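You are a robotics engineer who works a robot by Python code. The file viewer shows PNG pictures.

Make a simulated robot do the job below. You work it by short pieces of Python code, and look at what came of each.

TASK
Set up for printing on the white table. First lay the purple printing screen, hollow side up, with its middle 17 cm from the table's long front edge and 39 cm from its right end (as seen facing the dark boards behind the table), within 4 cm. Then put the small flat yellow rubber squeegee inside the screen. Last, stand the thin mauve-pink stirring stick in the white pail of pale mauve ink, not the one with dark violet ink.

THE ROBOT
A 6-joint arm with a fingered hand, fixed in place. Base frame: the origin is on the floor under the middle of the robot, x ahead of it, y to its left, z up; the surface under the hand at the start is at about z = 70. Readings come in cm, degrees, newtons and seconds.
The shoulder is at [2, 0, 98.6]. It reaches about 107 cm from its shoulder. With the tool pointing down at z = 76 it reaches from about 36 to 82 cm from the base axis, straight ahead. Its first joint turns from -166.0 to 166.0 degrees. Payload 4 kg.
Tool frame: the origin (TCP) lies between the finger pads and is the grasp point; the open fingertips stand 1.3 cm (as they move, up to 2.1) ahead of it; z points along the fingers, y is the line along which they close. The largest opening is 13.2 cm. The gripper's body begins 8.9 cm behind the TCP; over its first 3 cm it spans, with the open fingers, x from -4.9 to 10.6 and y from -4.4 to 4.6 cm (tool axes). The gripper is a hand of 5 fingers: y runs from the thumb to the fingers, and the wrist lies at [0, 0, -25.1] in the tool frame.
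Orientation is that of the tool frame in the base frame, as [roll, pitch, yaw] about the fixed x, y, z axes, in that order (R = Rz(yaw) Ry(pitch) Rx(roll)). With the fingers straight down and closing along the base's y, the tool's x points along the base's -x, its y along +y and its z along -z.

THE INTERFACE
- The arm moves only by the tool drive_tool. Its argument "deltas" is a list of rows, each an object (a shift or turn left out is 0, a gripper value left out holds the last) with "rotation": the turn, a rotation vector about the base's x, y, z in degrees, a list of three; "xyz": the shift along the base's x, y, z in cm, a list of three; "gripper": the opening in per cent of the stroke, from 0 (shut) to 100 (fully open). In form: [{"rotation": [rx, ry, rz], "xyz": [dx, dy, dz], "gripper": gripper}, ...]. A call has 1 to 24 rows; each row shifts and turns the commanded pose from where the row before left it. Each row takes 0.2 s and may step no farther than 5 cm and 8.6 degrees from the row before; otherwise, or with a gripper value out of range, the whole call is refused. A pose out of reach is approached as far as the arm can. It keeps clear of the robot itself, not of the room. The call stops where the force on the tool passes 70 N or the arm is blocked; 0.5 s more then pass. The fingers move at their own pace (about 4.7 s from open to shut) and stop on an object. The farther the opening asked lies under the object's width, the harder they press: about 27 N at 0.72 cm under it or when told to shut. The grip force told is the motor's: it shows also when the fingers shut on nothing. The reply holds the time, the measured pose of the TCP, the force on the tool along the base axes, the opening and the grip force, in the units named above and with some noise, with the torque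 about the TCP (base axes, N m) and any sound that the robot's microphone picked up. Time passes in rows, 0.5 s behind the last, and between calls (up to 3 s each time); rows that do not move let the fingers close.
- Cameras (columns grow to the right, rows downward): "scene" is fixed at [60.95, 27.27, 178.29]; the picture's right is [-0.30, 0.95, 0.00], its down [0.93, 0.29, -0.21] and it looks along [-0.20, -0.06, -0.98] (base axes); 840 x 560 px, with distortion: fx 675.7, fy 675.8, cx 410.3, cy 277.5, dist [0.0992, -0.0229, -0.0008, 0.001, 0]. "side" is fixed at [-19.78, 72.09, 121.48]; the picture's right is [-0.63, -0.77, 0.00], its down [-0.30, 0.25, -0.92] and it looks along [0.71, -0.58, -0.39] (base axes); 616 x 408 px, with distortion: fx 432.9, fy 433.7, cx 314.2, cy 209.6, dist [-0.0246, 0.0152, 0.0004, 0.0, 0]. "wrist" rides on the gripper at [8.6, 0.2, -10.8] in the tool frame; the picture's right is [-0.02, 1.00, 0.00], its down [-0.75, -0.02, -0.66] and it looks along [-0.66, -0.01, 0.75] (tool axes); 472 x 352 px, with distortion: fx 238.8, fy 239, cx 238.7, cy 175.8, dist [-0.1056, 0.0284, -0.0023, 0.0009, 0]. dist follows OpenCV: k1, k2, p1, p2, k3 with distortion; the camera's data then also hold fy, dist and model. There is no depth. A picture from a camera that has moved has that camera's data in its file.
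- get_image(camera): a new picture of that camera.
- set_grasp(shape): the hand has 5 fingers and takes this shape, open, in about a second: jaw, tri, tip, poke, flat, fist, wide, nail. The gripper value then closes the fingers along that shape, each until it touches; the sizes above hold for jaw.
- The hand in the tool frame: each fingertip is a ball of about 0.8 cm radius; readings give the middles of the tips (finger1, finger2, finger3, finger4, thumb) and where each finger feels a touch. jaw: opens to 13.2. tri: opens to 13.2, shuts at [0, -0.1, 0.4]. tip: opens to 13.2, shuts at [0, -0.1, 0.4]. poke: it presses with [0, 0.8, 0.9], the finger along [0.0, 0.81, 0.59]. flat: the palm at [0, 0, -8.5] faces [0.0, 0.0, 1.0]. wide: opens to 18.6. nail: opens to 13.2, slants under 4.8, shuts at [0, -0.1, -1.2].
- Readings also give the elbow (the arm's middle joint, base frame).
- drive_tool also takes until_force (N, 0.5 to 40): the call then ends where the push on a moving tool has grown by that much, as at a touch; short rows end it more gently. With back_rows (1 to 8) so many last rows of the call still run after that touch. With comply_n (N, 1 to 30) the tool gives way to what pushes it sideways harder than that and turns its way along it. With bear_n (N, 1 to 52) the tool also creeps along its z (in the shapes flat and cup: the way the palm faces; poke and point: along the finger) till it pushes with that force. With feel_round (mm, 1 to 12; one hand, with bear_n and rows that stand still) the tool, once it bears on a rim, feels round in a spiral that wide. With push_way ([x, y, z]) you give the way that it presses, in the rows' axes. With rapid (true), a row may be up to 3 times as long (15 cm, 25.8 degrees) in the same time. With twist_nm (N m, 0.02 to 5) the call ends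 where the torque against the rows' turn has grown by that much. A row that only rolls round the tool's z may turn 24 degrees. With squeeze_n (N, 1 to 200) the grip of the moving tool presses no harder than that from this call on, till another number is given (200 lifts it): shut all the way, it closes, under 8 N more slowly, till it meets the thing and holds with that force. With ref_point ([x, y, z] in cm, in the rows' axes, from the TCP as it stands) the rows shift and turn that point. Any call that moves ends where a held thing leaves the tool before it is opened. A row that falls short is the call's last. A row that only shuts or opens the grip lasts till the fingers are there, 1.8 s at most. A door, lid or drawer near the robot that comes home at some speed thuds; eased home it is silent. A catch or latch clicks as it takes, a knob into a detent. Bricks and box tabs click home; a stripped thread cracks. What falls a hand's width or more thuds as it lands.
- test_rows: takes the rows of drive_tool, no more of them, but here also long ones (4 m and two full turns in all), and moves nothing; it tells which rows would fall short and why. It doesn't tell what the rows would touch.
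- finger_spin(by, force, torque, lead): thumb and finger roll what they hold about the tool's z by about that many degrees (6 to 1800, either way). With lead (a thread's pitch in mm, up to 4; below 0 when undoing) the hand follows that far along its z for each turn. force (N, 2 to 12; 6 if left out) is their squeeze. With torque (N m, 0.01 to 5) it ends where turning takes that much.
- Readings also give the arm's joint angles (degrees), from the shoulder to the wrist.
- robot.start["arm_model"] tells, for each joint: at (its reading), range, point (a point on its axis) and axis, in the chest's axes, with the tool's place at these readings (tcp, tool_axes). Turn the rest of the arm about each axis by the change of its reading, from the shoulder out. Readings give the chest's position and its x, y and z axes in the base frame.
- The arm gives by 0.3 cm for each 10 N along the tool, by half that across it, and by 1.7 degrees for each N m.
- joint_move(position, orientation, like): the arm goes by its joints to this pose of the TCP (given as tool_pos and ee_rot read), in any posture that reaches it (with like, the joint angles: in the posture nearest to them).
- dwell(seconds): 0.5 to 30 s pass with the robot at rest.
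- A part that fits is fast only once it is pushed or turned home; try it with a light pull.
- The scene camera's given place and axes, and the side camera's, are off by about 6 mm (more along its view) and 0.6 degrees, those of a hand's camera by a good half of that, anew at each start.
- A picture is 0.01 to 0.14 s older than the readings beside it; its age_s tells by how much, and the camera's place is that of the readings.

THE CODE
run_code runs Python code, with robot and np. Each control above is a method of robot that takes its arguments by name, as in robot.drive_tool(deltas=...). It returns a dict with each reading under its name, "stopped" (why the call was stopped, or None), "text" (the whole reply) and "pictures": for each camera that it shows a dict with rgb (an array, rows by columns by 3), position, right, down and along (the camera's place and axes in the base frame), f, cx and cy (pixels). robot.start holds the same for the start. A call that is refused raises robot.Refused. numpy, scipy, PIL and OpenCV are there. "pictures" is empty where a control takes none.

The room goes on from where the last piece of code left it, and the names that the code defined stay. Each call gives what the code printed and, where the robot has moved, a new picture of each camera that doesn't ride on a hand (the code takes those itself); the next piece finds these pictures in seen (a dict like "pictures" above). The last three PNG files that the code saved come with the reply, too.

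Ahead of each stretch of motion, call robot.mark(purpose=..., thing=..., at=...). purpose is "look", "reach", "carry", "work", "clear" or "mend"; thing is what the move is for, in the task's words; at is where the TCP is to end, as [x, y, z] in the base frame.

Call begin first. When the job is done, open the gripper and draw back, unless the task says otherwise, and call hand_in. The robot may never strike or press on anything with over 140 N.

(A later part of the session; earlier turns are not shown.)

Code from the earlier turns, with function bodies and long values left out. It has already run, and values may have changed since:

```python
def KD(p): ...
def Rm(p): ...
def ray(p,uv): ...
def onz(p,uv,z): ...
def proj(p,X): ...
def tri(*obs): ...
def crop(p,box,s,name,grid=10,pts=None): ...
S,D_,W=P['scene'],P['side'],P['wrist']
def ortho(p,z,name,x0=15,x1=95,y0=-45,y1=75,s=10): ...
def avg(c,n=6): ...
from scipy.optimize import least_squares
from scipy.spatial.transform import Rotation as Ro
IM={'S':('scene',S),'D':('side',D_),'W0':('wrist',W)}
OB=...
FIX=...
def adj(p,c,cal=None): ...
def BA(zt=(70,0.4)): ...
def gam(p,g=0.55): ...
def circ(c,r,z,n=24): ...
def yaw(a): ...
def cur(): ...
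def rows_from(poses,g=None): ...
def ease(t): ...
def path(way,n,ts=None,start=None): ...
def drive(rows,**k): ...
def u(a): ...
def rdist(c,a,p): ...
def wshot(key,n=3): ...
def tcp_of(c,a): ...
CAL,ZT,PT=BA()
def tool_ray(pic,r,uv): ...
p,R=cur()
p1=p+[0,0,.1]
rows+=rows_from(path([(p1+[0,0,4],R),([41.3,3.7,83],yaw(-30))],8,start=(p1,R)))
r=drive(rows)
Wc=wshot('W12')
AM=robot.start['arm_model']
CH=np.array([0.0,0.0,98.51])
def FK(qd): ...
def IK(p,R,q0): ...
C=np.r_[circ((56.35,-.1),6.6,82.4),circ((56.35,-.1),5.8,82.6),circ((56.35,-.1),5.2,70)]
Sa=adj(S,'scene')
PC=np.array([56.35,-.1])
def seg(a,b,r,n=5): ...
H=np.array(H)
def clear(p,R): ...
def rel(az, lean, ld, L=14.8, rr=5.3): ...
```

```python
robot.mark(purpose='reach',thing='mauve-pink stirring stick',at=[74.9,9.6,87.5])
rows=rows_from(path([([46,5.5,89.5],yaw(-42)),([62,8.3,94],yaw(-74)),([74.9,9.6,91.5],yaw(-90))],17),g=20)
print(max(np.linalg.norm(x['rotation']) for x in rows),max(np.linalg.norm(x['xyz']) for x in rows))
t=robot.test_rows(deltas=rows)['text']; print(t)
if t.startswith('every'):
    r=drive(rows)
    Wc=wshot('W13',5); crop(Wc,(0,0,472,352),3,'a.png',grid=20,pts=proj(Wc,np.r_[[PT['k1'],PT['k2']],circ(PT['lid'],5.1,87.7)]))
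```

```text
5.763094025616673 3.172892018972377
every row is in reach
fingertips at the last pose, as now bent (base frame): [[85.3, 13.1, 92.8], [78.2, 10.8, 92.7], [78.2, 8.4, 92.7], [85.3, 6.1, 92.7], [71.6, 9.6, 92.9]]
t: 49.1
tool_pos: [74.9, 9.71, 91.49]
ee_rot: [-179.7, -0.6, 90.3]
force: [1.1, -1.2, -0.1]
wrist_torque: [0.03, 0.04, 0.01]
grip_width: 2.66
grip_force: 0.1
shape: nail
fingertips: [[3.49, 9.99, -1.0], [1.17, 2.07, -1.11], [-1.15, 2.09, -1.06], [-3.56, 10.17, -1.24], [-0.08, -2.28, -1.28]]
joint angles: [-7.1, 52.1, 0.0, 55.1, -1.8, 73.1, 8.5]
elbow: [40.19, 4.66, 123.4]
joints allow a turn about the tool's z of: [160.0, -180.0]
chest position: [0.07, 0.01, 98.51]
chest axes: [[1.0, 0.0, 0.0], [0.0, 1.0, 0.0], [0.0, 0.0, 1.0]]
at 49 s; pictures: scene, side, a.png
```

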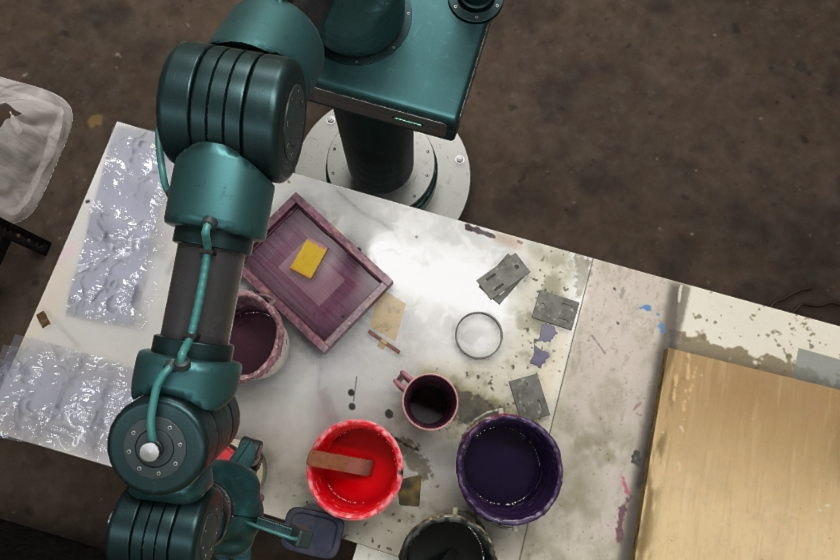

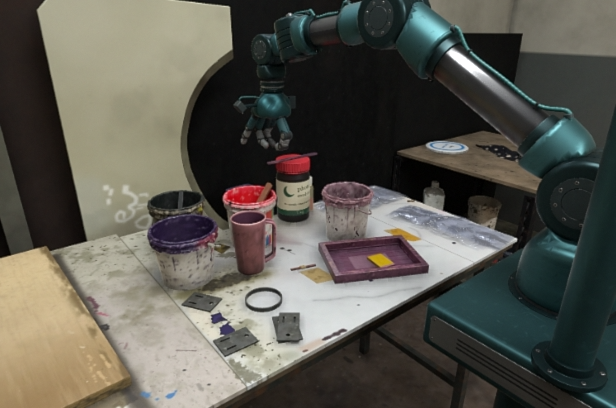

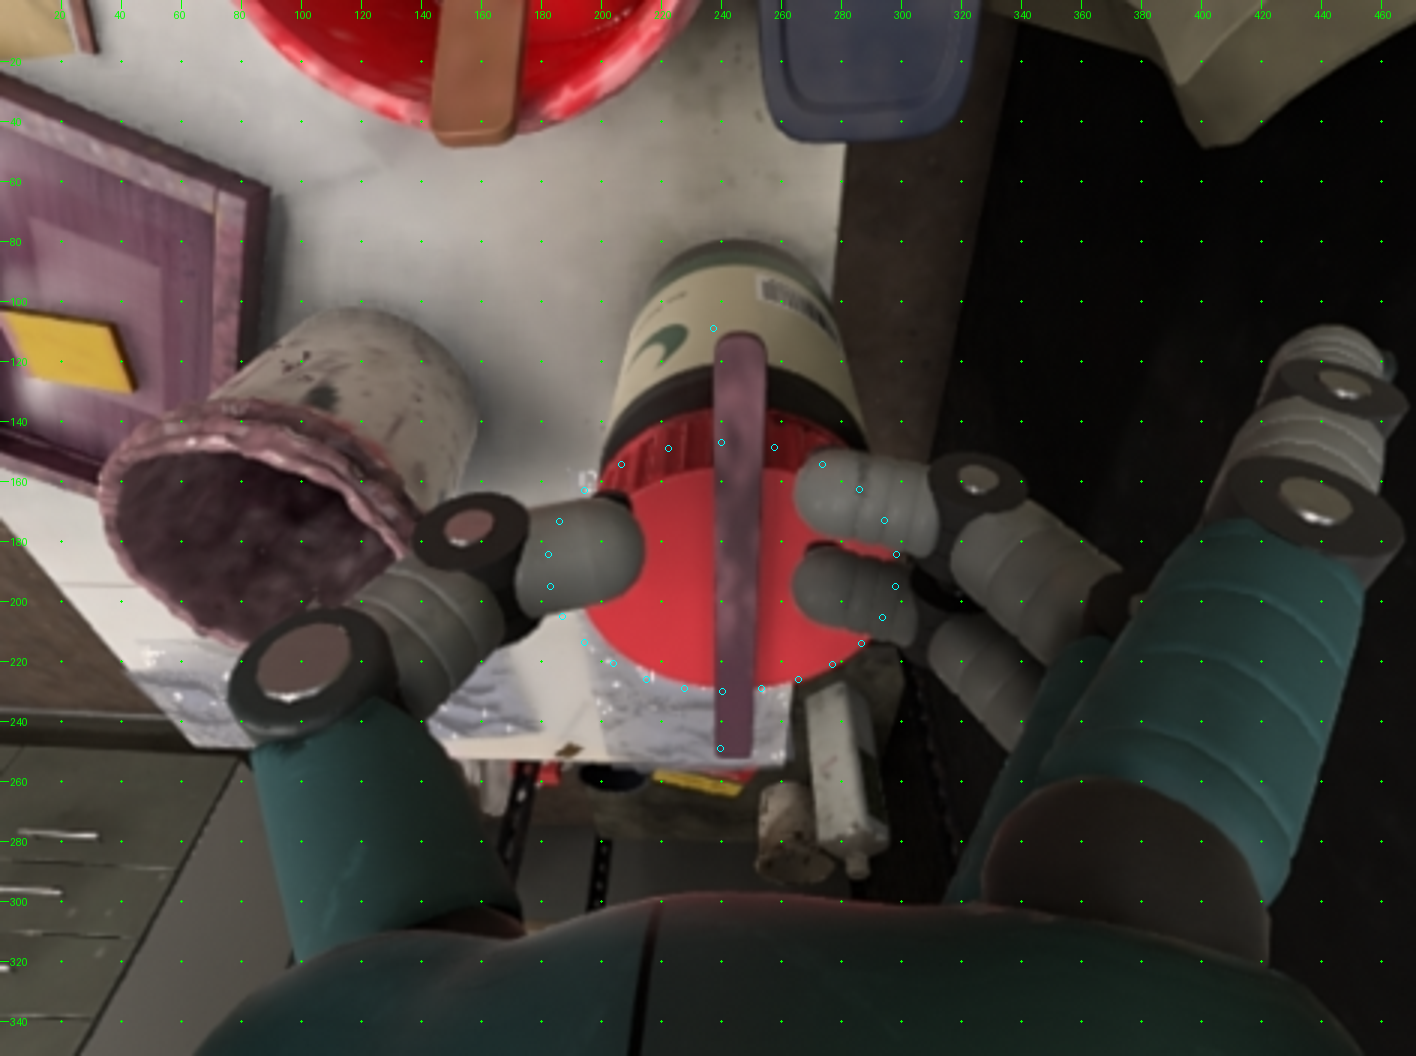

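```python
crop(Wc,(180,95,315,265),7,'a.png')
p,R=cur(); tips=p+R.apply(r['fingertips'])
D2=avg('side',8); IM['D2']=('side',D2)
crop(gam(adj(D2,'side'),0.7),(225,110,330,185),11,'b.png',pts=proj(adj(D2,'side'),tips))
crop(adj(IM['W12'][1],'wrist'),(0,0,472,210),3,'c.png',grid=20,pts=proj(adj(IM['W12'][1],'wrist'),[PT[k] for k in ('d1','d2','d5','d6','t1','t2','t3','y1','y3')]))
print(tips)
```

```text
[[84.88 13.24 92.47]
 [76.97 10.88 92.6 ]
 [77.    8.56 92.53]
 [85.09  6.19 92.64]
 [72.63  9.6  92.78]]
at 49 s; pictures: a.png, b.png, c.png
```

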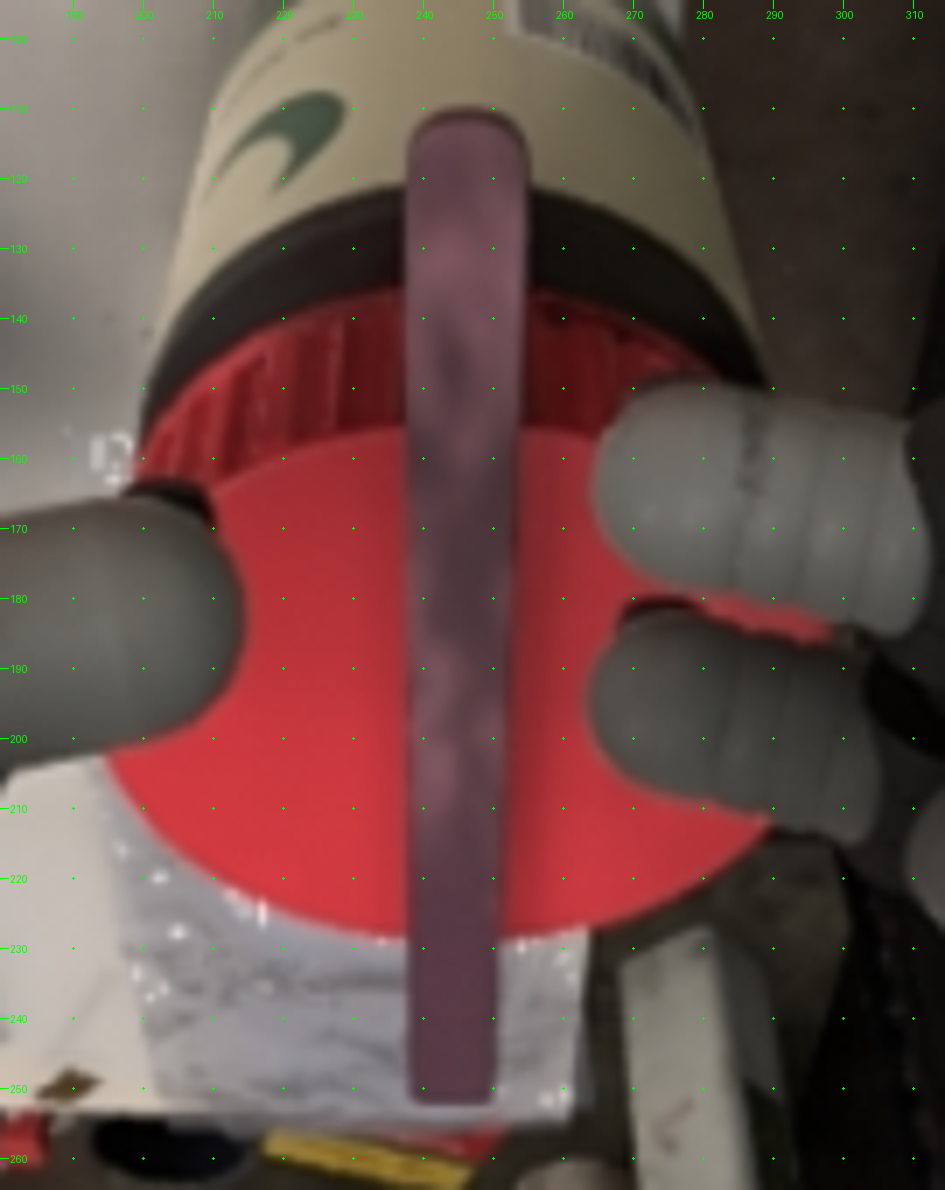

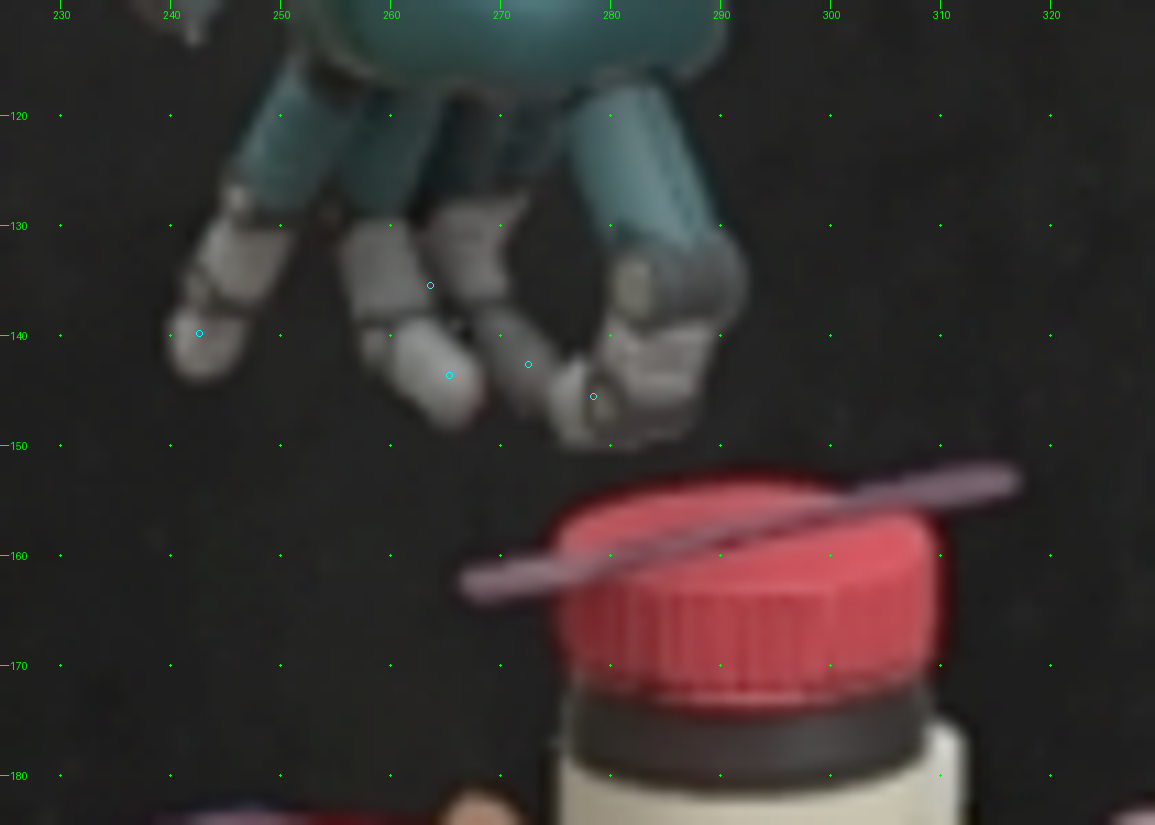

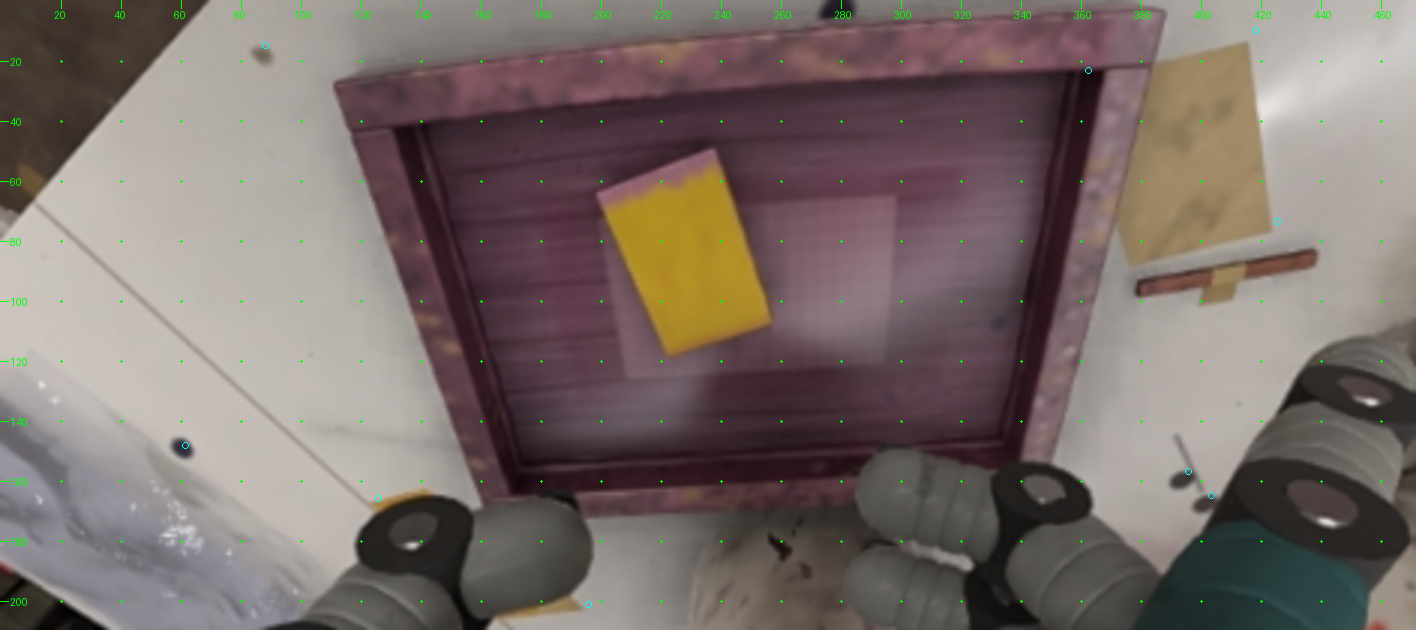

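```python
for n,uv in {'d1':(60.3,148.7),'d2':(87,17.7),'d5':(393,159.3),'t2':(415.7,13.5),'t3':(423.3,76.3)}.items(): OB[n][1]['W12']=uv
for n,uv in {'k2':(246.3,112),'k1':(244,252.3),'d7':(189.3,249.5)}.items(): OB[n][1]['W13']=uv
OB['k2'][1]['S']=(262.7,498.7); OB['k2'][1]['D']=(267.3,161.8); OB['k1'][1]['D']=(316,152.4)
OB['d8'][1]['W6']=(133.5,134); OB['q3'][1]['W6']=(252.7,102); OB['q4'][1]['W6']=(187,123)
FIX+=[('D',tips[0],(242.6,141),0.8),('D',tips[1],(265.5,144.8),0.8)]
CAL,ZT,PT=BA(zt=(70.0,0.05))
for n in ['k1','k2','lid','pail']: print(n,PT[n])
Wc=adj(IM['W13'][1],'wrist'); Sa=adj(S,'scene')
wl=[(211,165),(220,160),(230,157),(237,155.8),(255,155.7),(263,157),(195,203.5),(200,211),(210,219),(222,225),(237,228.6),(252,228.6),(265,226.5),(277,221),(288,213)]
sl=[(200,441.5),(185,447),(172,460),(163.5,485),(168,502),(180,514),(198,519.7),(215,515),(228,503),(237.5,475),(233,458),(220,445.5)]
def fl(v): return [np.linalg.norm(onz(Wc,uv,v[2])[:2]-v[:2])-v[3] for uv in wl]+[np.linalg.norm(onz(Sa,uv,v[2])[:2]-v[:2]-v[4:6])-v[3] for uv in sl]+list(v[4:6]*0.4)
o=least_squares(fl,[75.3,3.3,87.5,4.9,0,0]); print('lid',o.x,abs(o.fun).max())
for z in (87.6,87.9,88.2): print(z,[onz(Wc,uv,z)[:2] for uv in [(246.3,112),(244,252.3),(237.5,125),(255,125)]])
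```

```text
rms 0.6260661760785452 max 2.548479442599001 ztab 70.00390324900378
[[-0.17  0.07 -0.4   0.06  0.07 -0.49]
 [ 0.09 -0.21  0.09  0.01  0.25  0.55]
 [-0.17 -0.22 -0.43  0.21 -0.26  0.56]]
k1 [75.27 -5.09 88.12]
k2 [75.22 11.6  88.11]
lid [75.33  3.21 87.68]
pail [56.54 -0.37 82.77]
lid [75.29  3.09 87.56  4.66 -0.02  0.09] 0.0897035425964221
87.6 [array([75.25, 11.36]), array([75.29, -6.01]), array([74.65, 10.37]), array([75.87, 10.38])]
87.9 [array([75.24, 11.5 ]), array([75.28, -5.51]), array([74.65, 10.54]), array([75.85, 10.54])]
88.2 [array([75.23, 11.65]), array([75.27, -5.02]), array([74.66, 10.7 ]), array([75.83, 10.71])]
at 49 s; pictures: none, as the robot has not moved
```

```python
robot.mark(purpose='reach',thing='mauve-pink stirring stick',at=[75.25,9.6,87.0])
r=drive(rows_from(path([([75.25,9.62,89.5],yaw(-90)),([75.25,9.6,87.05],yaw(-90))],7)),until_force=2)
Wc=wshot('W14',5); crop(Wc,(150,110,330,300),6,'a.png',pts=proj(Wc,[[75.24,11.55,88],[75.28,-5.3,88]]))
p,R=cur(); tips=p+R.apply(r['fingertips']); print(tips)
D2=adj(avg('side',8),'side'); crop(gam(D2,0.7),(225,120,330,190),11,'b.png',pts=proj(D2,tips))
```

```text
t: 51.3
tool_pos: [75.31, 9.49, 87.25]
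ee_rot: [-179.9, 0.5, 89.5]
force: [0.7, -0.5, -0.1]
wrist_torque: [0.0, 0.0, -0.04]
grip_width: 2.66
grip_force: 0.0
shape: nail
fingertips: [[3.51, 10.15, -1.25], [1.17, 2.07, -1.11], [-1.15, 2.09, -1.06], [-3.56, 10.17, -1.24], [-0.08, -2.28, -1.28]]
joint angles: [-7.7, 54.3, 0.0, 57.4, 1.2, 68.4, 7.0]
elbow: [40.56, 5.4, 121.7]
joints allow a turn about the tool's z of: [160.0, -180.0]
chest position: [0.07, 0.01, 98.51]
chest axes: [[1.0, 0.0, 0.0], [0.0, 1.0, 0.0], [0.0, 0.0, 1.0]]
[[85.49 12.92 88.45]
 [77.39 10.65 88.35]
 [77.39  8.33 88.32]
 [85.45  5.85 88.5 ]
 [73.03  9.44 88.53]]
at 51 s; pictures: scene, side, a.png, b.png
```

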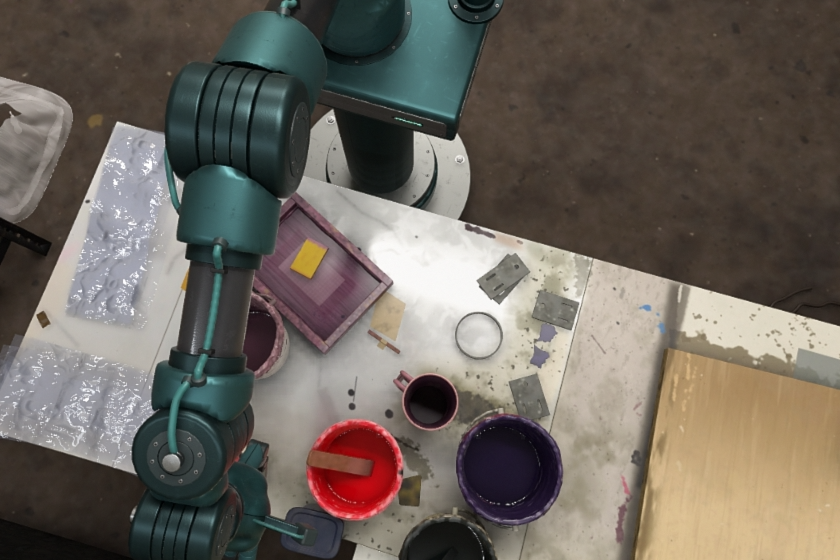

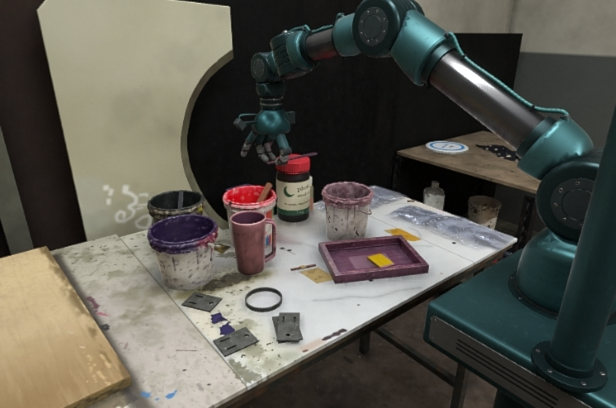

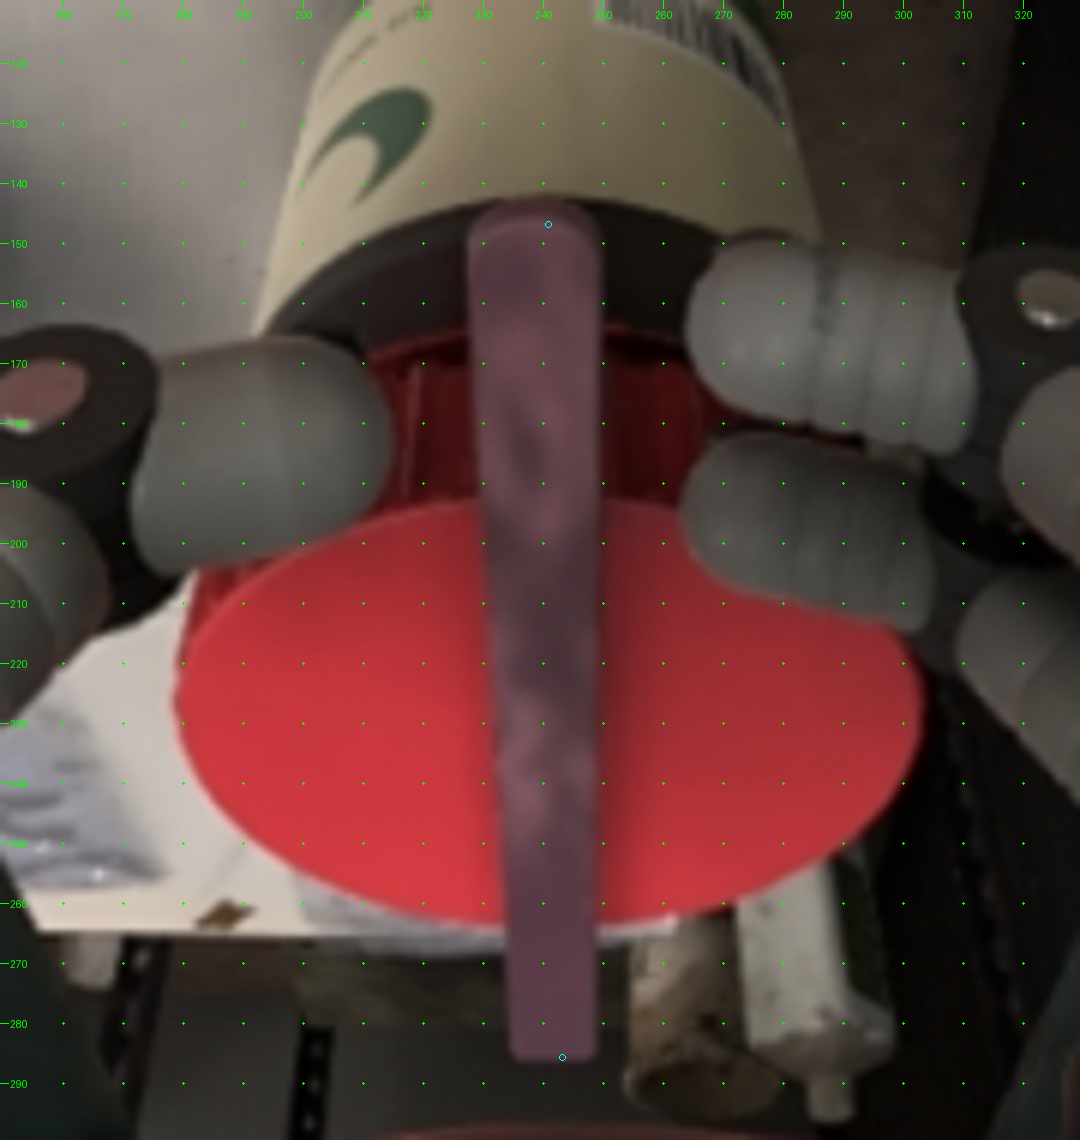

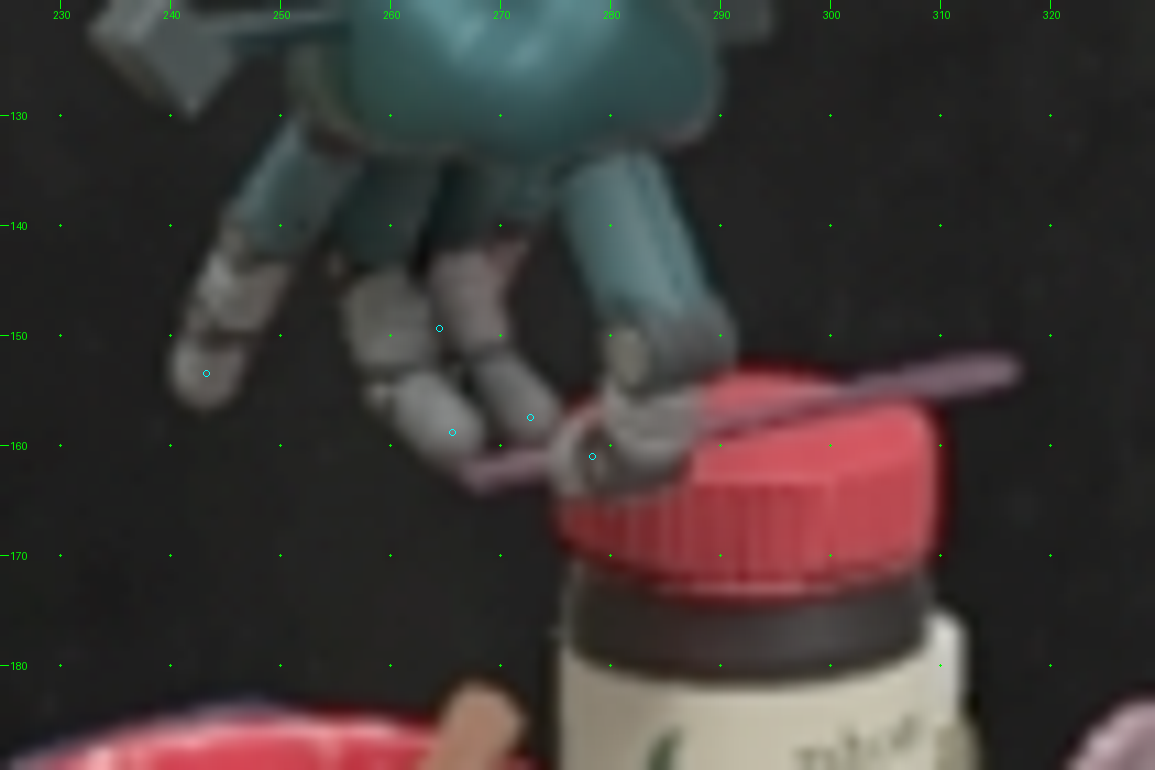

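```python
W13=adj(IM['W13'][1],'wrist')
for a,b in [((246.3,112),(238.5,145.3)),((246.3,109.6),(238.5,142)),((244,252.3),(241.7,286.2)),((246,155.4),(239.5,192.2)),((245,228.8),(241,264))]:
    X,e=tri((W13,a),(Wc,b)); print(X,e,'tool',R.inv().apply(X-p))
wl2=[(178.5,226),(181,238),(190,249),(205,258),(222,263),(260,262.5),(280,256),(295,245),(303.3,228),(300,216),(220,194),(258,193)]
def fl2(v): return [np.linalg.norm(onz(W13,uv,v[2])[:2]-v[:2])-v[3] for uv in wl]+[np.linalg.norm(onz(Wc,uv,v[2])[:2]-v[:2]-[v[4],0])-v[3] for uv in wl2]
o=least_squares(fl2,[75.3,3.3,87.5,4.7,0]); print('lid',o.x,abs(o.fun).max())
print('tips in picture',proj(Wc,tips))
```

```text
[75.18 11.4  87.66] [0.07, 0.07] tool [ 1.91 -0.15 -0.43]
[75.18 11.49 87.49] [0.07, 0.07] tool [ 2.   -0.15 -0.26]
[75.2  -5.11 88.13] [0.08, 0.08] tool [-14.61   0.02  -0.75]
[75.2   7.74 87.53] [0.09, 0.09] tool [-1.75 -0.1  -0.26]
[75.22 -1.31 87.71] [0.12, 0.12] tool [-10.8    0.    -0.37]
lid [75.3   3.2  87.65  4.66 -0.19] 0.07727030646329691
tips in picture [[450.22 127.9 ]
 [281.97 164.34]
 [277.85 194.46]
 [392.13 219.53]
 [201.8  184.3 ]]
at 51 s; pictures: none, as the robot has not moved
```

```python
r=drive([{'xyz':[-.03,.1,-.22]},{'xyz':[-.02,.05,-.2]}],until_force=2)
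if r['stopped'] is None and 86.6<r['tool_pos'][2]<87.0:
    r=drive([{'gripper':0},{},{}],squeeze_n=6)
Wc=wshot('W15',3); crop(Wc,(120,100,360,310),4,'a.png',grid=20)
D2=adj(avg('side',6),'side'); crop(gam(D2,0.7),(225,120,330,190),10,'b.png')
```

```text
t: 52.1
tool_pos: [75.16, 9.65, 86.74]
ee_rot: [-179.9, 0.5, 89.5]
force: [-0.5, -0.1, 0.2]
wrist_torque: [-0.01, 0.02, -0.01]
grip_width: 2.66
grip_force: 0.0
shape: nail
fingertips: [[3.51, 10.15, -1.25], [1.17, 2.07, -1.11], [-1.15, 2.09, -1.06], [-3.56, 10.17, -1.24], [-0.08, -2.28, -1.28]]
joint angles: [-7.8, 54.5, 0.0, 57.7, 1.2, 67.8, 7.1]
elbow: [41.24, 5.28, 121.62]
joints allow a turn about the tool's z of: [160.0, -180.0]
chest position: [0.07, 0.01, 98.51]
chest axes: [[1.0, 0.0, 0.0], [0.0, 1.0, 0.0], [0.0, 0.0, 1.0]]
t: 54.2
tool_pos: [75.17, 9.65, 86.75]
ee_rot: [-179.9, 0.5, 89.6]
force: [0.8, -0.2, 0.3]
mean force: [0.19, 0.39, 0.02]
wrist_torque: [0.01, -0.04, -0.01]
grip_width: 0.72
grip_force: 6.2
shape: nail
fingertips: [[3.51, 8.58, 0.07], [1.19, 0.97, -1.12], [-1.22, 0.98, -1.09], [-3.55, 8.81, -0.06], [0.05, -1.64, -1.3]]
touch: [-, [1.06, 0.32, -1.09], [-1.24, 0.44, -1.12], -, [0.0, -0.83, -1.32]]
joint angles: [-7.8, 54.5, 0.0, 57.7, 1.3, 67.8, 7.1]
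elbow: [41.24, 5.28, 121.62]
joints allow a turn about the tool's z of: [160.0, -180.0]
chest position: [0.07, 0.01, 98.51]
chest axes: [[1.0, 0.0, 0.0], [0.0, 1.0, 0.0], [0.0, 0.0, 1.0]]
at 54 s; pictures: scene, side, a.png, b.png
```

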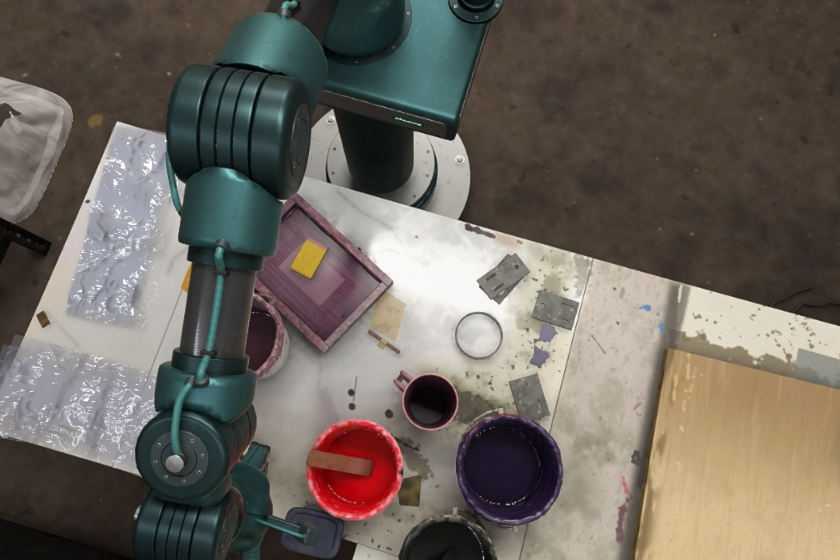

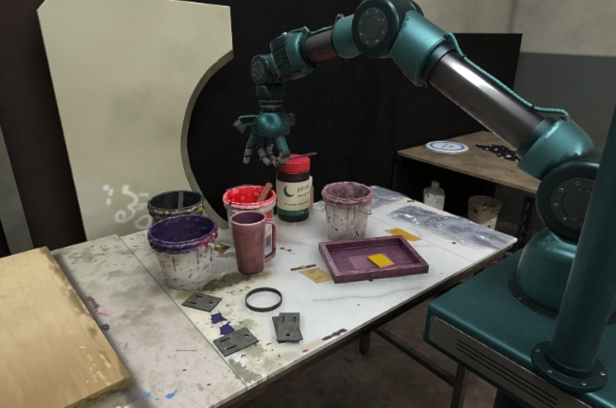

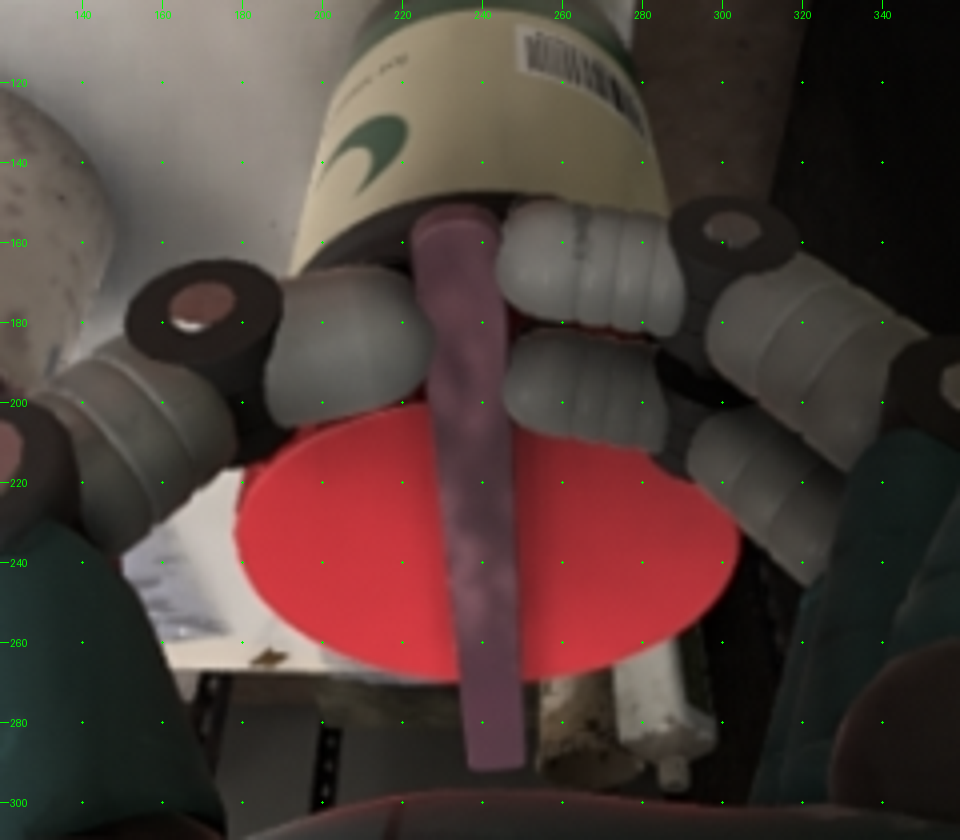

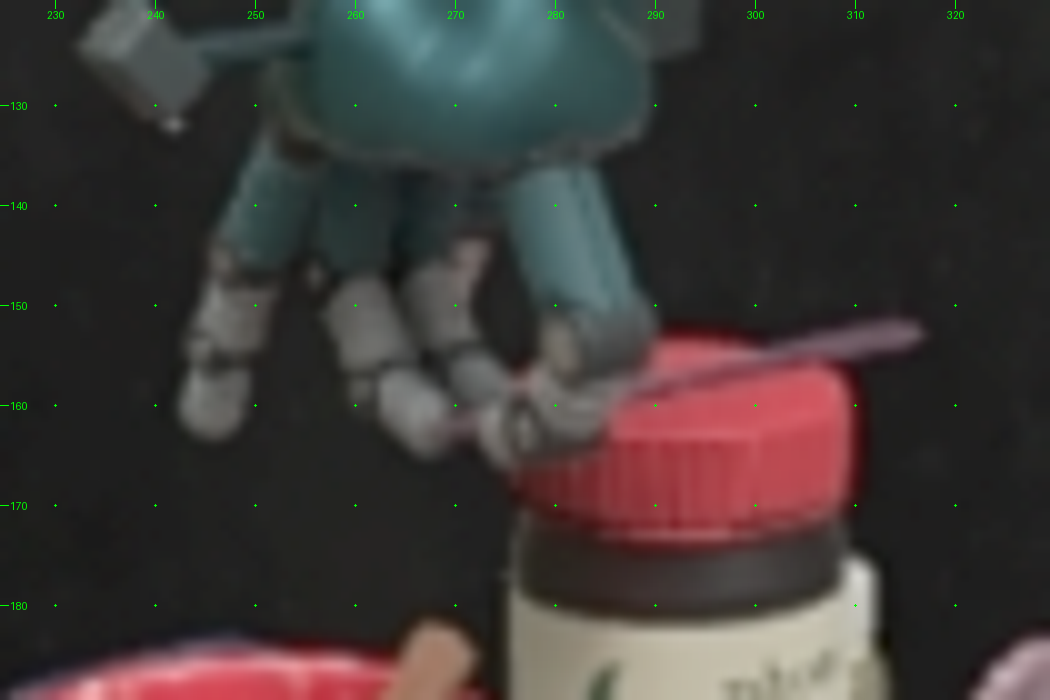

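```python
for uv,xx in [((360,193),2.2),((303,157),2.1),((169,176),1.15),((108,217),1.25)]:
    o,d=tool_ray(Wc,r,uv); print('joint',o+d*(xx-o[0])/d[0])
for uv in [(426,162),(423,120),(443,170),(455,131)]:
    o,d=tool_ray(Wc,r,uv); print('outer joint',o+d*(4.55-o[0])/d[0])
r4={'tool_pos':np.array([36.29,8.2,72.63]),'ee_rot':[-179.9,-0.4,-116.3]}
for uv,yy in [((351,229),1),((351,213),-1),((361,229),1),((360.5,222),2),((366,237),3),((366,250),5),((366,262),5)]:
    o,d=tool_ray(adj(D_,'side'),r4,uv); print('body',o+d*(yy-o[1])/d[1])
W12=adj(IM['W12'][1],'wrist')
i12=[(222.5,278),(228,268),(240,260.5),(258,255.5),(280,253.5),(300,254),(318,258),(331,267),(228,289),(237,296)]
i13=[(38.5,167),(45,157),(60,151),(78,151),(100,158),(118,170),(130,183),(45,188),(58,202),(72,211)]
iS=[(194.5,340),(199,320),(212,304),(230,296),(245,295.5),(260,302),(273,317),(275.5,335),(271,355),(258,369),(238,376),(220,375),(205,367),(197,355)]
def fp(v): return [np.linalg.norm(onz(pp,uv,v[2])[:2]-v[:2])-v[3] for pp,l in ((W12,i12),(W13,i13),(Sa,iS)) for uv in l]
o=least_squares(fp,[56.4,-.3,82.6,5.7]); print('pail inner rim',o.x,abs(o.fun).max())
crop(W13,(20,90,170,230),6,'a.png',pts=proj(W13,np.r_[circ(o.x,o.x[3],o.x[2]),circ(o.x,5.2,70)]))
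```

```text
joint [ 2.2   4.79 -4.55]
joint [ 2.1   3.   -2.02]
joint [ 1.15 -3.54 -2.24]
joint [ 1.25 -5.57 -4.95]
outer joint [ 4.55  5.77 -5.56]
outer joint [ 4.55  7.34 -2.85]
outer joint [ 4.55  6.09 -5.95]
outer joint [ 4.55  8.14 -3.68]
body [ -7.05   1.   -10.53]
body [ -6.53  -1.   -13.24]
body [ -4.87   1.   -10.3 ]
body [ -5.39   2.   -12.41]
body [-4.4   3.   -9.38]
body [-4.99  5.   -7.48]
body [-4.84  5.   -4.68]
pail inner rim [56.41 -0.64 82.84  5.79] 0.276767423718951
at 54 s; pictures: a.png
```

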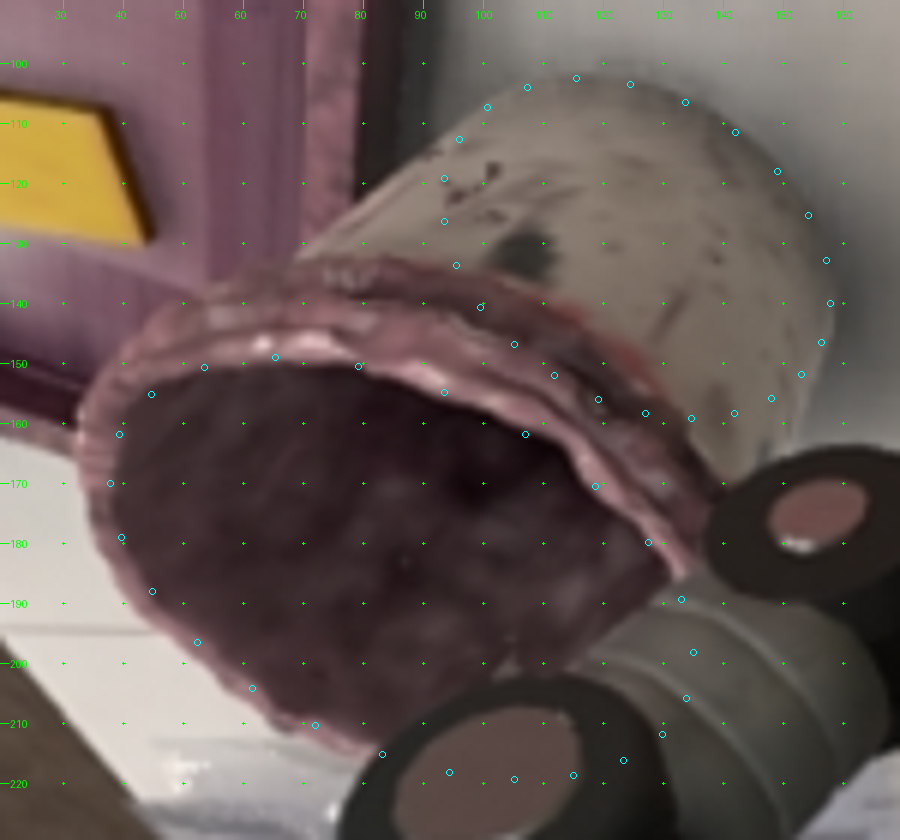

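```python
PC=np.array([56.4,-.55])
H=[]
for x in (1.2,-1.2):
    for e in (0,.9): H+=seg((x,1+e,-1.1),(x,3+e,-2),.85)+seg((x,3+e,-2),(x,4.8+e*.6,-4.6),1.05)+seg((x,4.8+e*.6,-4.6),(x,3,-9.5),1.15)
for x in (3.5,-3.5):
    for a,b,c in [((5.8,-5.4),(7.3,-2.7),(8.2,.1)),((6.5,-5.9),(8.5,-3.6),(10.4,-1.25))]:
        H+=seg((x,3,-9.5),(x,*a),1.2)+seg((x,*a),(x,*b),1.05)+seg((x,*b),(x,*c),.9)
for e in (0,.8): H+=seg((0,-1.65-e,-1.3),(0,-3.55-e,-2.2),1.15)+seg((0,-3.55-e,-2.2),(0,-5.6-e*.6,-5),1.3)+seg((0,-5.6-e*.6,-5),(0,-3,-9.5),1.4)
for y in (-2.5,0,2.5): H+=seg((-3.1,y,-10.9),(3.1,y,-10.9),2.1)
for y in (-.6,.6): H+=seg((-6.2,y,-11),(-6.2,y,-13),1.0)
H+=seg((0,0,-15),(0,0,-25),3.8); H=np.array(H)
def clear(p,R):
    X=p+R.apply(H[:,:3]); rr=np.hypot(*(X[:,:2]-PC).T); z=X[:,2]
    d=np.where(z>82.45,np.hypot(rr-6.25,z-82.45),abs(rr-6.25))-0.45-H[:,3]
    return d.min(),H[d.argmin()]
FT=np.array([-14.9,0.1,-1.1])
def rel(az,lean,ld,fx,fy,fz=70.4):
    xt=np.r_[np.sin(np.radians(lean))*u(az+ld),np.cos(np.radians(lean))]
    zt=np.r_[u(az),0]; zt=zt-xt*(zt@xt); zt/=np.linalg.norm(zt)
    R=Ro.from_matrix(np.c_[xt,np.cross(zt,xt),zt]); foot=np.r_[PC+fx*u(az)+fy*u(az+90),fz]
    return foot-R.apply(FT),R,foot
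res=[]
for lean in (5,10,15,20,25):
  for ld in range(-180,180,15):
    for fx in np.arange(-4,4.1,.5):
      for fy in np.arange(-4,4.1,.5):
        f_=np.array([fx,fy])
        if np.hypot(fx,fy)>4 or np.linalg.norm(f_+12.4*np.tan(np.radians(lean))*u(ld))>5.1: continue
        p_,R_,ft=rel(90,lean,ld,fx,fy); c,h=clear(p_,R_)
        b=f_@u(ld); d=-b+np.sqrt(b*b+5.5**2-f_@f_); fin=np.degrees(np.arctan(d/12.4))
        worst=np.degrees(np.arctan((5.5+np.hypot(fx,fy))/12.4))
        res.append((lean,ld,fx,fy,c,fin,worst))
res=np.array(res)
for lean in (5,10,15,20,25):
    a=res[(res[:,0]==lean)]; print(a[np.argsort(-a[:,4])[:4]])
    a=a[a[:,6]<28]; print(' centre foot\n',a[np.argsort(-a[:,4])[:4]])
```

```text
[[ 5.   60.   -2.   -1.5   0.54 31.87 32.83]
 [ 5.   60.   -1.5  -2.    0.54 32.74 32.83]
 [ 5.   60.   -0.5  -2.5   0.53 32.35 32.99]
 [ 5.   75.   -1.5  -2.    0.53 31.97 32.83]]
 centre foot
 [[  5.   150.     0.    -1.     0.04  25.56  27.66]
 [  5.   -30.     0.    -1.    -0.02  21.69  27.66]
 [  5.   150.    -0.5   -0.5   -0.02  23.04  26.59]
 [  5.   -45.    -1.     0.    -0.03  26.42  27.66]]
[[10.   30.   -3.   -2.    0.67 36.25 36.29]
 [10.   30.   -2.5  -2.5   0.59 35.48 36.08]
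 [10.   30.   -3.5  -1.5   0.58 36.76 36.89]
 [10.   30.   -2.   -2.5   0.58 33.98 35.06]]
 centre foot
 [[ 10.   150.    -0.5   -0.5   -0.1   23.04  26.59]
 [ 10.   150.     0.    -1.    -0.11  25.56  27.66]
 [ 10.   -30.    -0.5   -0.5   -0.21  24.46  26.59]
 [ 10.   165.     0.    -1.    -0.25  24.59  27.66]]
[[15.   15.   -2.5  -2.5   0.39 33.7  36.08]
 [15.   15.   -3.   -2.5   0.39 35.35 37.18]
 [15.   30.   -2.5  -3.    0.38 35.96 37.18]
 [15.    0.   -3.5  -1.    0.29 35.69 36.39]]
 centre foot
 [[ 15.   150.     0.    -1.    -0.28  25.56  27.66]
 [ 15.   150.    -0.5   -0.5   -0.31  23.04  26.59]
 [ 15.   165.     0.    -1.    -0.45  24.59  27.66]
 [ 15.   165.    -1.     0.    -0.46  20.06  27.66]]
[[20.   15.   -2.5  -3.    0.06 33.51 37.18]
 [20.    0.   -3.5  -1.5  -0.03 35.34 36.89]
 [20.   15.   -3.   -2.5  -0.03 35.35 37.18]
 [20.    0.   -3.   -1.5  -0.13 33.77 35.53]]
 centre foot
 [[ 20.   150.    -0.5   -0.5   -0.53  23.04  26.59]
 [ 20.   150.     0.    -1.    -0.55  25.56  27.66]
 [ 20.    60.    -0.5   -0.5   -0.61  26.49  26.59]
 [ 20.    60.    -0.5    0.    -0.61  24.81  25.82]]
[[25.   15.   -2.5  -3.   -0.37 33.51 37.18]
 [25.   45.   -2.    0.5  -0.37 26.82 31.37]
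 [25.   60.   -3.    0.   -0.41 27.11 34.43]
 [25.   60.   -2.    0.   -0.44 26.64 31.17]]
 centre foot
 [[ 25.    60.     0.    -1.    -0.73  27.09  27.66]
 [ 25.    45.    -0.5   -0.5   -0.86  26.59  26.59]
 [ 25.   -90.     0.     1.    -1.13  27.66  27.66]
 [ 25.    75.     0.    -1.    -1.14  27.52  27.66]]
at 54 s; pictures: none, as the robot has not moved
```

```python
for lean,ld,fx,fy in [(15,20,-1.5,-1.5),(15,20,-1,-1.5),(15,20,-1,-2),(15,20,-2,-2),(15,10,-1.5,-1.5),(15,0,-1,-1.5),(15,-15,-0.5,-1),(15,-30,-0.5,-.5),(20,15,-1.5,-2),(20,0,-1.5,-1.5),(20,-15,-1,-1),(20,-30,-1,0),(12,15,-1,-2)]:
    out=[]
    for fz in (70.4,70.9,71.4):
        p_,R_,ft=rel(70,lean,ld,fx,fy,fz); out.append(round(clear(p_,R_)[0],2))
    f_=np.array([fx,fy]); b=f_@u(ld); d=-b+np.sqrt(b*b+5.5**2-f_@f_)
    s=''
    for az in (55,70,85):
        p_,R_,ft=rel(az,lean,ld,fx,fy,70.9); qq,e=IK(p_,R_,[28,58,0,110,-75,10,10]); s+=str(qq.round(0)[3:6])
    print(lean,ld,fx,fy,out,clear(p_,R_)[1],'final',round(np.degrees(np.arctan(d/12.4))),s)
```

```text
15 20 -1.5 -1.5 [np.float64(-0.94), np.float64(-0.52), np.float64(-0.05)] [-3.5  5.8 -5.4  1.2] final 31 [123. -76.  -3.][111. -78.  14.][ 97. -85.  28.]
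15 20 -1 -1.5 [np.float64(-1.06), np.float64(-0.59), np.float64(-0.1)] [-3.5  5.8 -5.4  1.2] final 29 [122. -76.  -3.][111. -78.  13.][ 98. -84.  27.]
15 20 -1 -2 [np.float64(-0.78), np.float64(-0.38), np.float64(0.05)] [-3.5  5.8 -5.4  1.2] final 29 [121. -76.  -3.][110. -78.  13.][ 96. -85.  27.]
15 20 -2 -2 [np.float64(-0.39), np.float64(-0.11), np.float64(0.26)] [-3.5  5.8 -5.4  1.2] final 33 [122. -76.  -2.][110. -78.  14.][ 95. -85.  28.]
15 10 -1.5 -1.5 [np.float64(-0.72), np.float64(-0.41), np.float64(-0.03)] [-3.5  5.8 -5.4  1.2] final 30 [121. -75.  -2.][109. -78.  14.][ 95. -85.  28.]
15 0 -1 -1.5 [np.float64(-0.6), np.float64(-0.35), np.float64(0.02)] [-3.5   5.1  -6.43  1.2 ] final 27 [119. -75.  -1.][107. -78.  14.][ 93. -85.  28.]
15 -15 -0.5 -1 [np.float64(-0.63), np.float64(-0.42), np.float64(-0.16)] [-3.5   5.1  -6.43  1.2 ] final 24 [116. -75.  -0.][105. -79.  15.][ 91. -87.  28.]
15 -30 -0.5 -0.5 [np.float64(-0.62), np.float64(-0.23), np.float64(-0.07)] [-3.5   4.4  -7.45  1.2 ] final 24 [115. -77.   1.][102. -81.  16.][ 88. -89.  29.]
20 15 -1.5 -2 [np.float64(-0.84), np.float64(-0.42), np.float64(0.04)] [-3.5  5.8 -5.4  1.2] final 30 [122. -70.  -4.][111. -73.  12.][ 99. -79.  27.]
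20 0 -1.5 -1.5 [np.float64(-0.76), np.float64(-0.41), np.float64(-0.05)] [-3.5   5.1  -6.43  1.2 ] final 29 [119. -70.  -2.][108. -73.  14.][ 96. -80.  29.]
20 -15 -1 -1 [np.float64(-0.66), np.float64(-0.34), np.float64(-0.08)] [-3.5   4.4  -7.45  1.2 ] final 26 [115. -71.   1.][104. -75.  16.][ 91. -82.  30.]
20 -30 -1 0 [np.float64(-1.02), np.float64(-0.56), np.float64(-0.22)] [-1.2   3.9  -2.    1.05] final 27 [114. -73.   2.][102. -78.  18.][ 88. -86.  31.]
12 15 -1 -2 [np.float64(-0.38), np.float64(-0.13), np.float64(0.22)] [-3.5   5.1  -6.43  1.2 ] final 28 [120. -78.  -1.][107. -81.  14.][ 93. -88.  28.]
at 54 s; pictures: none, as the robot has not moved
```

```python
res=[]
for lean in (10,14,18):
  for ld in range(-180,180,15):
    for fx in np.arange(-4,4.1,.5):
      for fy in np.arange(-4,4.1,.5):
        f_=np.array([fx,fy])
        if np.hypot(fx,fy)>3.6 or np.linalg.norm(f_+12*np.tan(np.radians(lean))*u(ld))>4.9: continue
        p_,R_,ft=rel(90,lean,ld,fx,fy,70.9); c,h=clear(p_,R_)
        b=f_@u(ld); d=-b+np.sqrt(b*b+5.5**2-f_@f_); fin=np.degrees(np.arctan(d/12.4))
        res.append((lean,ld,fx,fy,c,fin))
res=np.array(res)
for lean in (10,14,18):
    for lo,hi in [(0,20),(20,26),(26,31),(31,40)]:
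        a=res[(res[:,0]==lean)&(res[:,5]>lo)&(res[:,5]<=hi)]
        for row in a[np.argsort(-a[:,4])[:2]]:
            s=''
            for az in (35,45,60):
                p_,R_,ft=rel(az,*row[:4],70.9); qq,e=IK(p_,R_,[28,58,0,130,-70,-20,0]); s+=str(qq.round(0)[3:7])
            print(row,s)
```

```text
[ 10.   120.    -3.    -1.5    0.82  18.56] [ 139. -101.   -8.  -44.][130. -95.   0. -29.][114. -94.  13. -12.]
[ 10.   135.    -3.    -1.     0.71  14.91] [ 139. -103.   -6.  -43.][130. -97.   2. -29.][114. -96.  14. -10.]
[ 10.   120.    -2.5   -1.5    0.74  20.81] [ 139. -102.   -9.  -43.][130. -95.  -0. -29.][114. -94.  13. -12.]
[ 10.   135.    -2.    -1.5    0.67  20.18] [ 137. -103.   -7.  -41.][128. -97.   0. -27.][113. -96.  13. -10.]
[10.   15.   -1.5  -3.    0.77 29.86] [133. -85. -22. -12.][125. -81. -11.  -5.][113. -81.   6.   3.]
[10.   15.   -1.5  -2.5   0.7  30.17] [134. -85. -23. -14.][126. -81. -11.  -6.][114. -81.   5.   2.]
[10.   30.   -2.5  -2.5   0.96 35.48] [136. -88. -22. -21.][128. -83. -10. -12.][116. -82.   6.  -2.]
[10.   45.   -2.5  -2.5   0.85 36.08] [138. -90. -21. -27.][130. -85.  -9. -17.][116. -83.   7.  -6.]
[ 14.   120.    -3.    -1.5    0.63  18.56] [ 140. -102.   -5.  -50.][130. -96.   3. -35.][115. -95.  15. -17.]
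[ 14.   135.    -2.5   -1.5    0.6   17.92] [ 138. -104.   -3.  -47.][128. -99.   4. -32.][112. -99.  15. -13.]
[ 14.   135.    -2.    -1.5    0.57  20.18] [ 137. -105.   -4.  -47.][128. -99.   3. -32.][112. -99.  14. -13.]
[ 14.   120.    -2.5   -1.5    0.47  20.81] [ 140. -103.   -6.  -49.][130. -97.   2. -35.][115. -95.  14. -17.]
[14.    0.   -2.   -2.    0.51 29.88] [133. -79. -23.  -4.][126. -76. -11.   1.][114. -77.   6.   7.]
[14.    0.   -2.   -2.5   0.46 29.09] [132. -78. -23.  -3.][125. -76. -11.   2.][113. -77.   6.   8.]
[14.  15.  -2.5 -2.5  0.7 33.7] [135. -80. -24. -11.][128. -77. -12.  -5.][116. -77.   5.   2.]
[14.    0.   -3.   -1.5   0.61 33.77] [135. -79. -23.  -6.][127. -76. -10.  -1.][115. -77.   7.   6.]
[  18.   -180.     -1.      0.     -0.2    19.95] [ 133. -113.    0.  -39.][ 123. -107.    5.  -24.][ 107. -107.   13.   -3.]
[ 18.   -90.     0.    -1.    -0.21  19.95] [125. -94. -17.   4.][117. -90.  -7.  14.][102. -91.   6.  28.]
[ 18.   135.    -2.    -2.     0.42  20.83] [ 136. -106.   -1.  -50.][ 126. -101.    6.  -35.][ 110. -101.   16.  -16.]
[ 18.   135.    -1.5   -1.5    0.37  22.26] [ 136. -106.   -1.  -51.][ 127. -101.    5.  -36.][ 111. -101.   16.  -17.]
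[18.    0.   -1.5  -2.5   0.29 27.3 ] [130. -72. -24.   5.][124. -71. -12.   7.][113. -73.   5.  11.]
[18.    0.   -2.   -2.5   0.27 29.09] [131. -72. -24.   4.][124. -71. -12.   6.][113. -73.   5.  10.]
[18.    0.   -2.5  -2.    0.3  31.58] [132. -73. -24.   2.][125. -71. -12.   5.][114. -73.   5.   9.]
[18.   15.   -2.5  -2.5   0.26 33.7 ] [134. -75. -27.  -6.][128. -73. -14.  -2.][117. -73.   4.   2.]
at 54 s; pictures: none, as the robot has not moved
```

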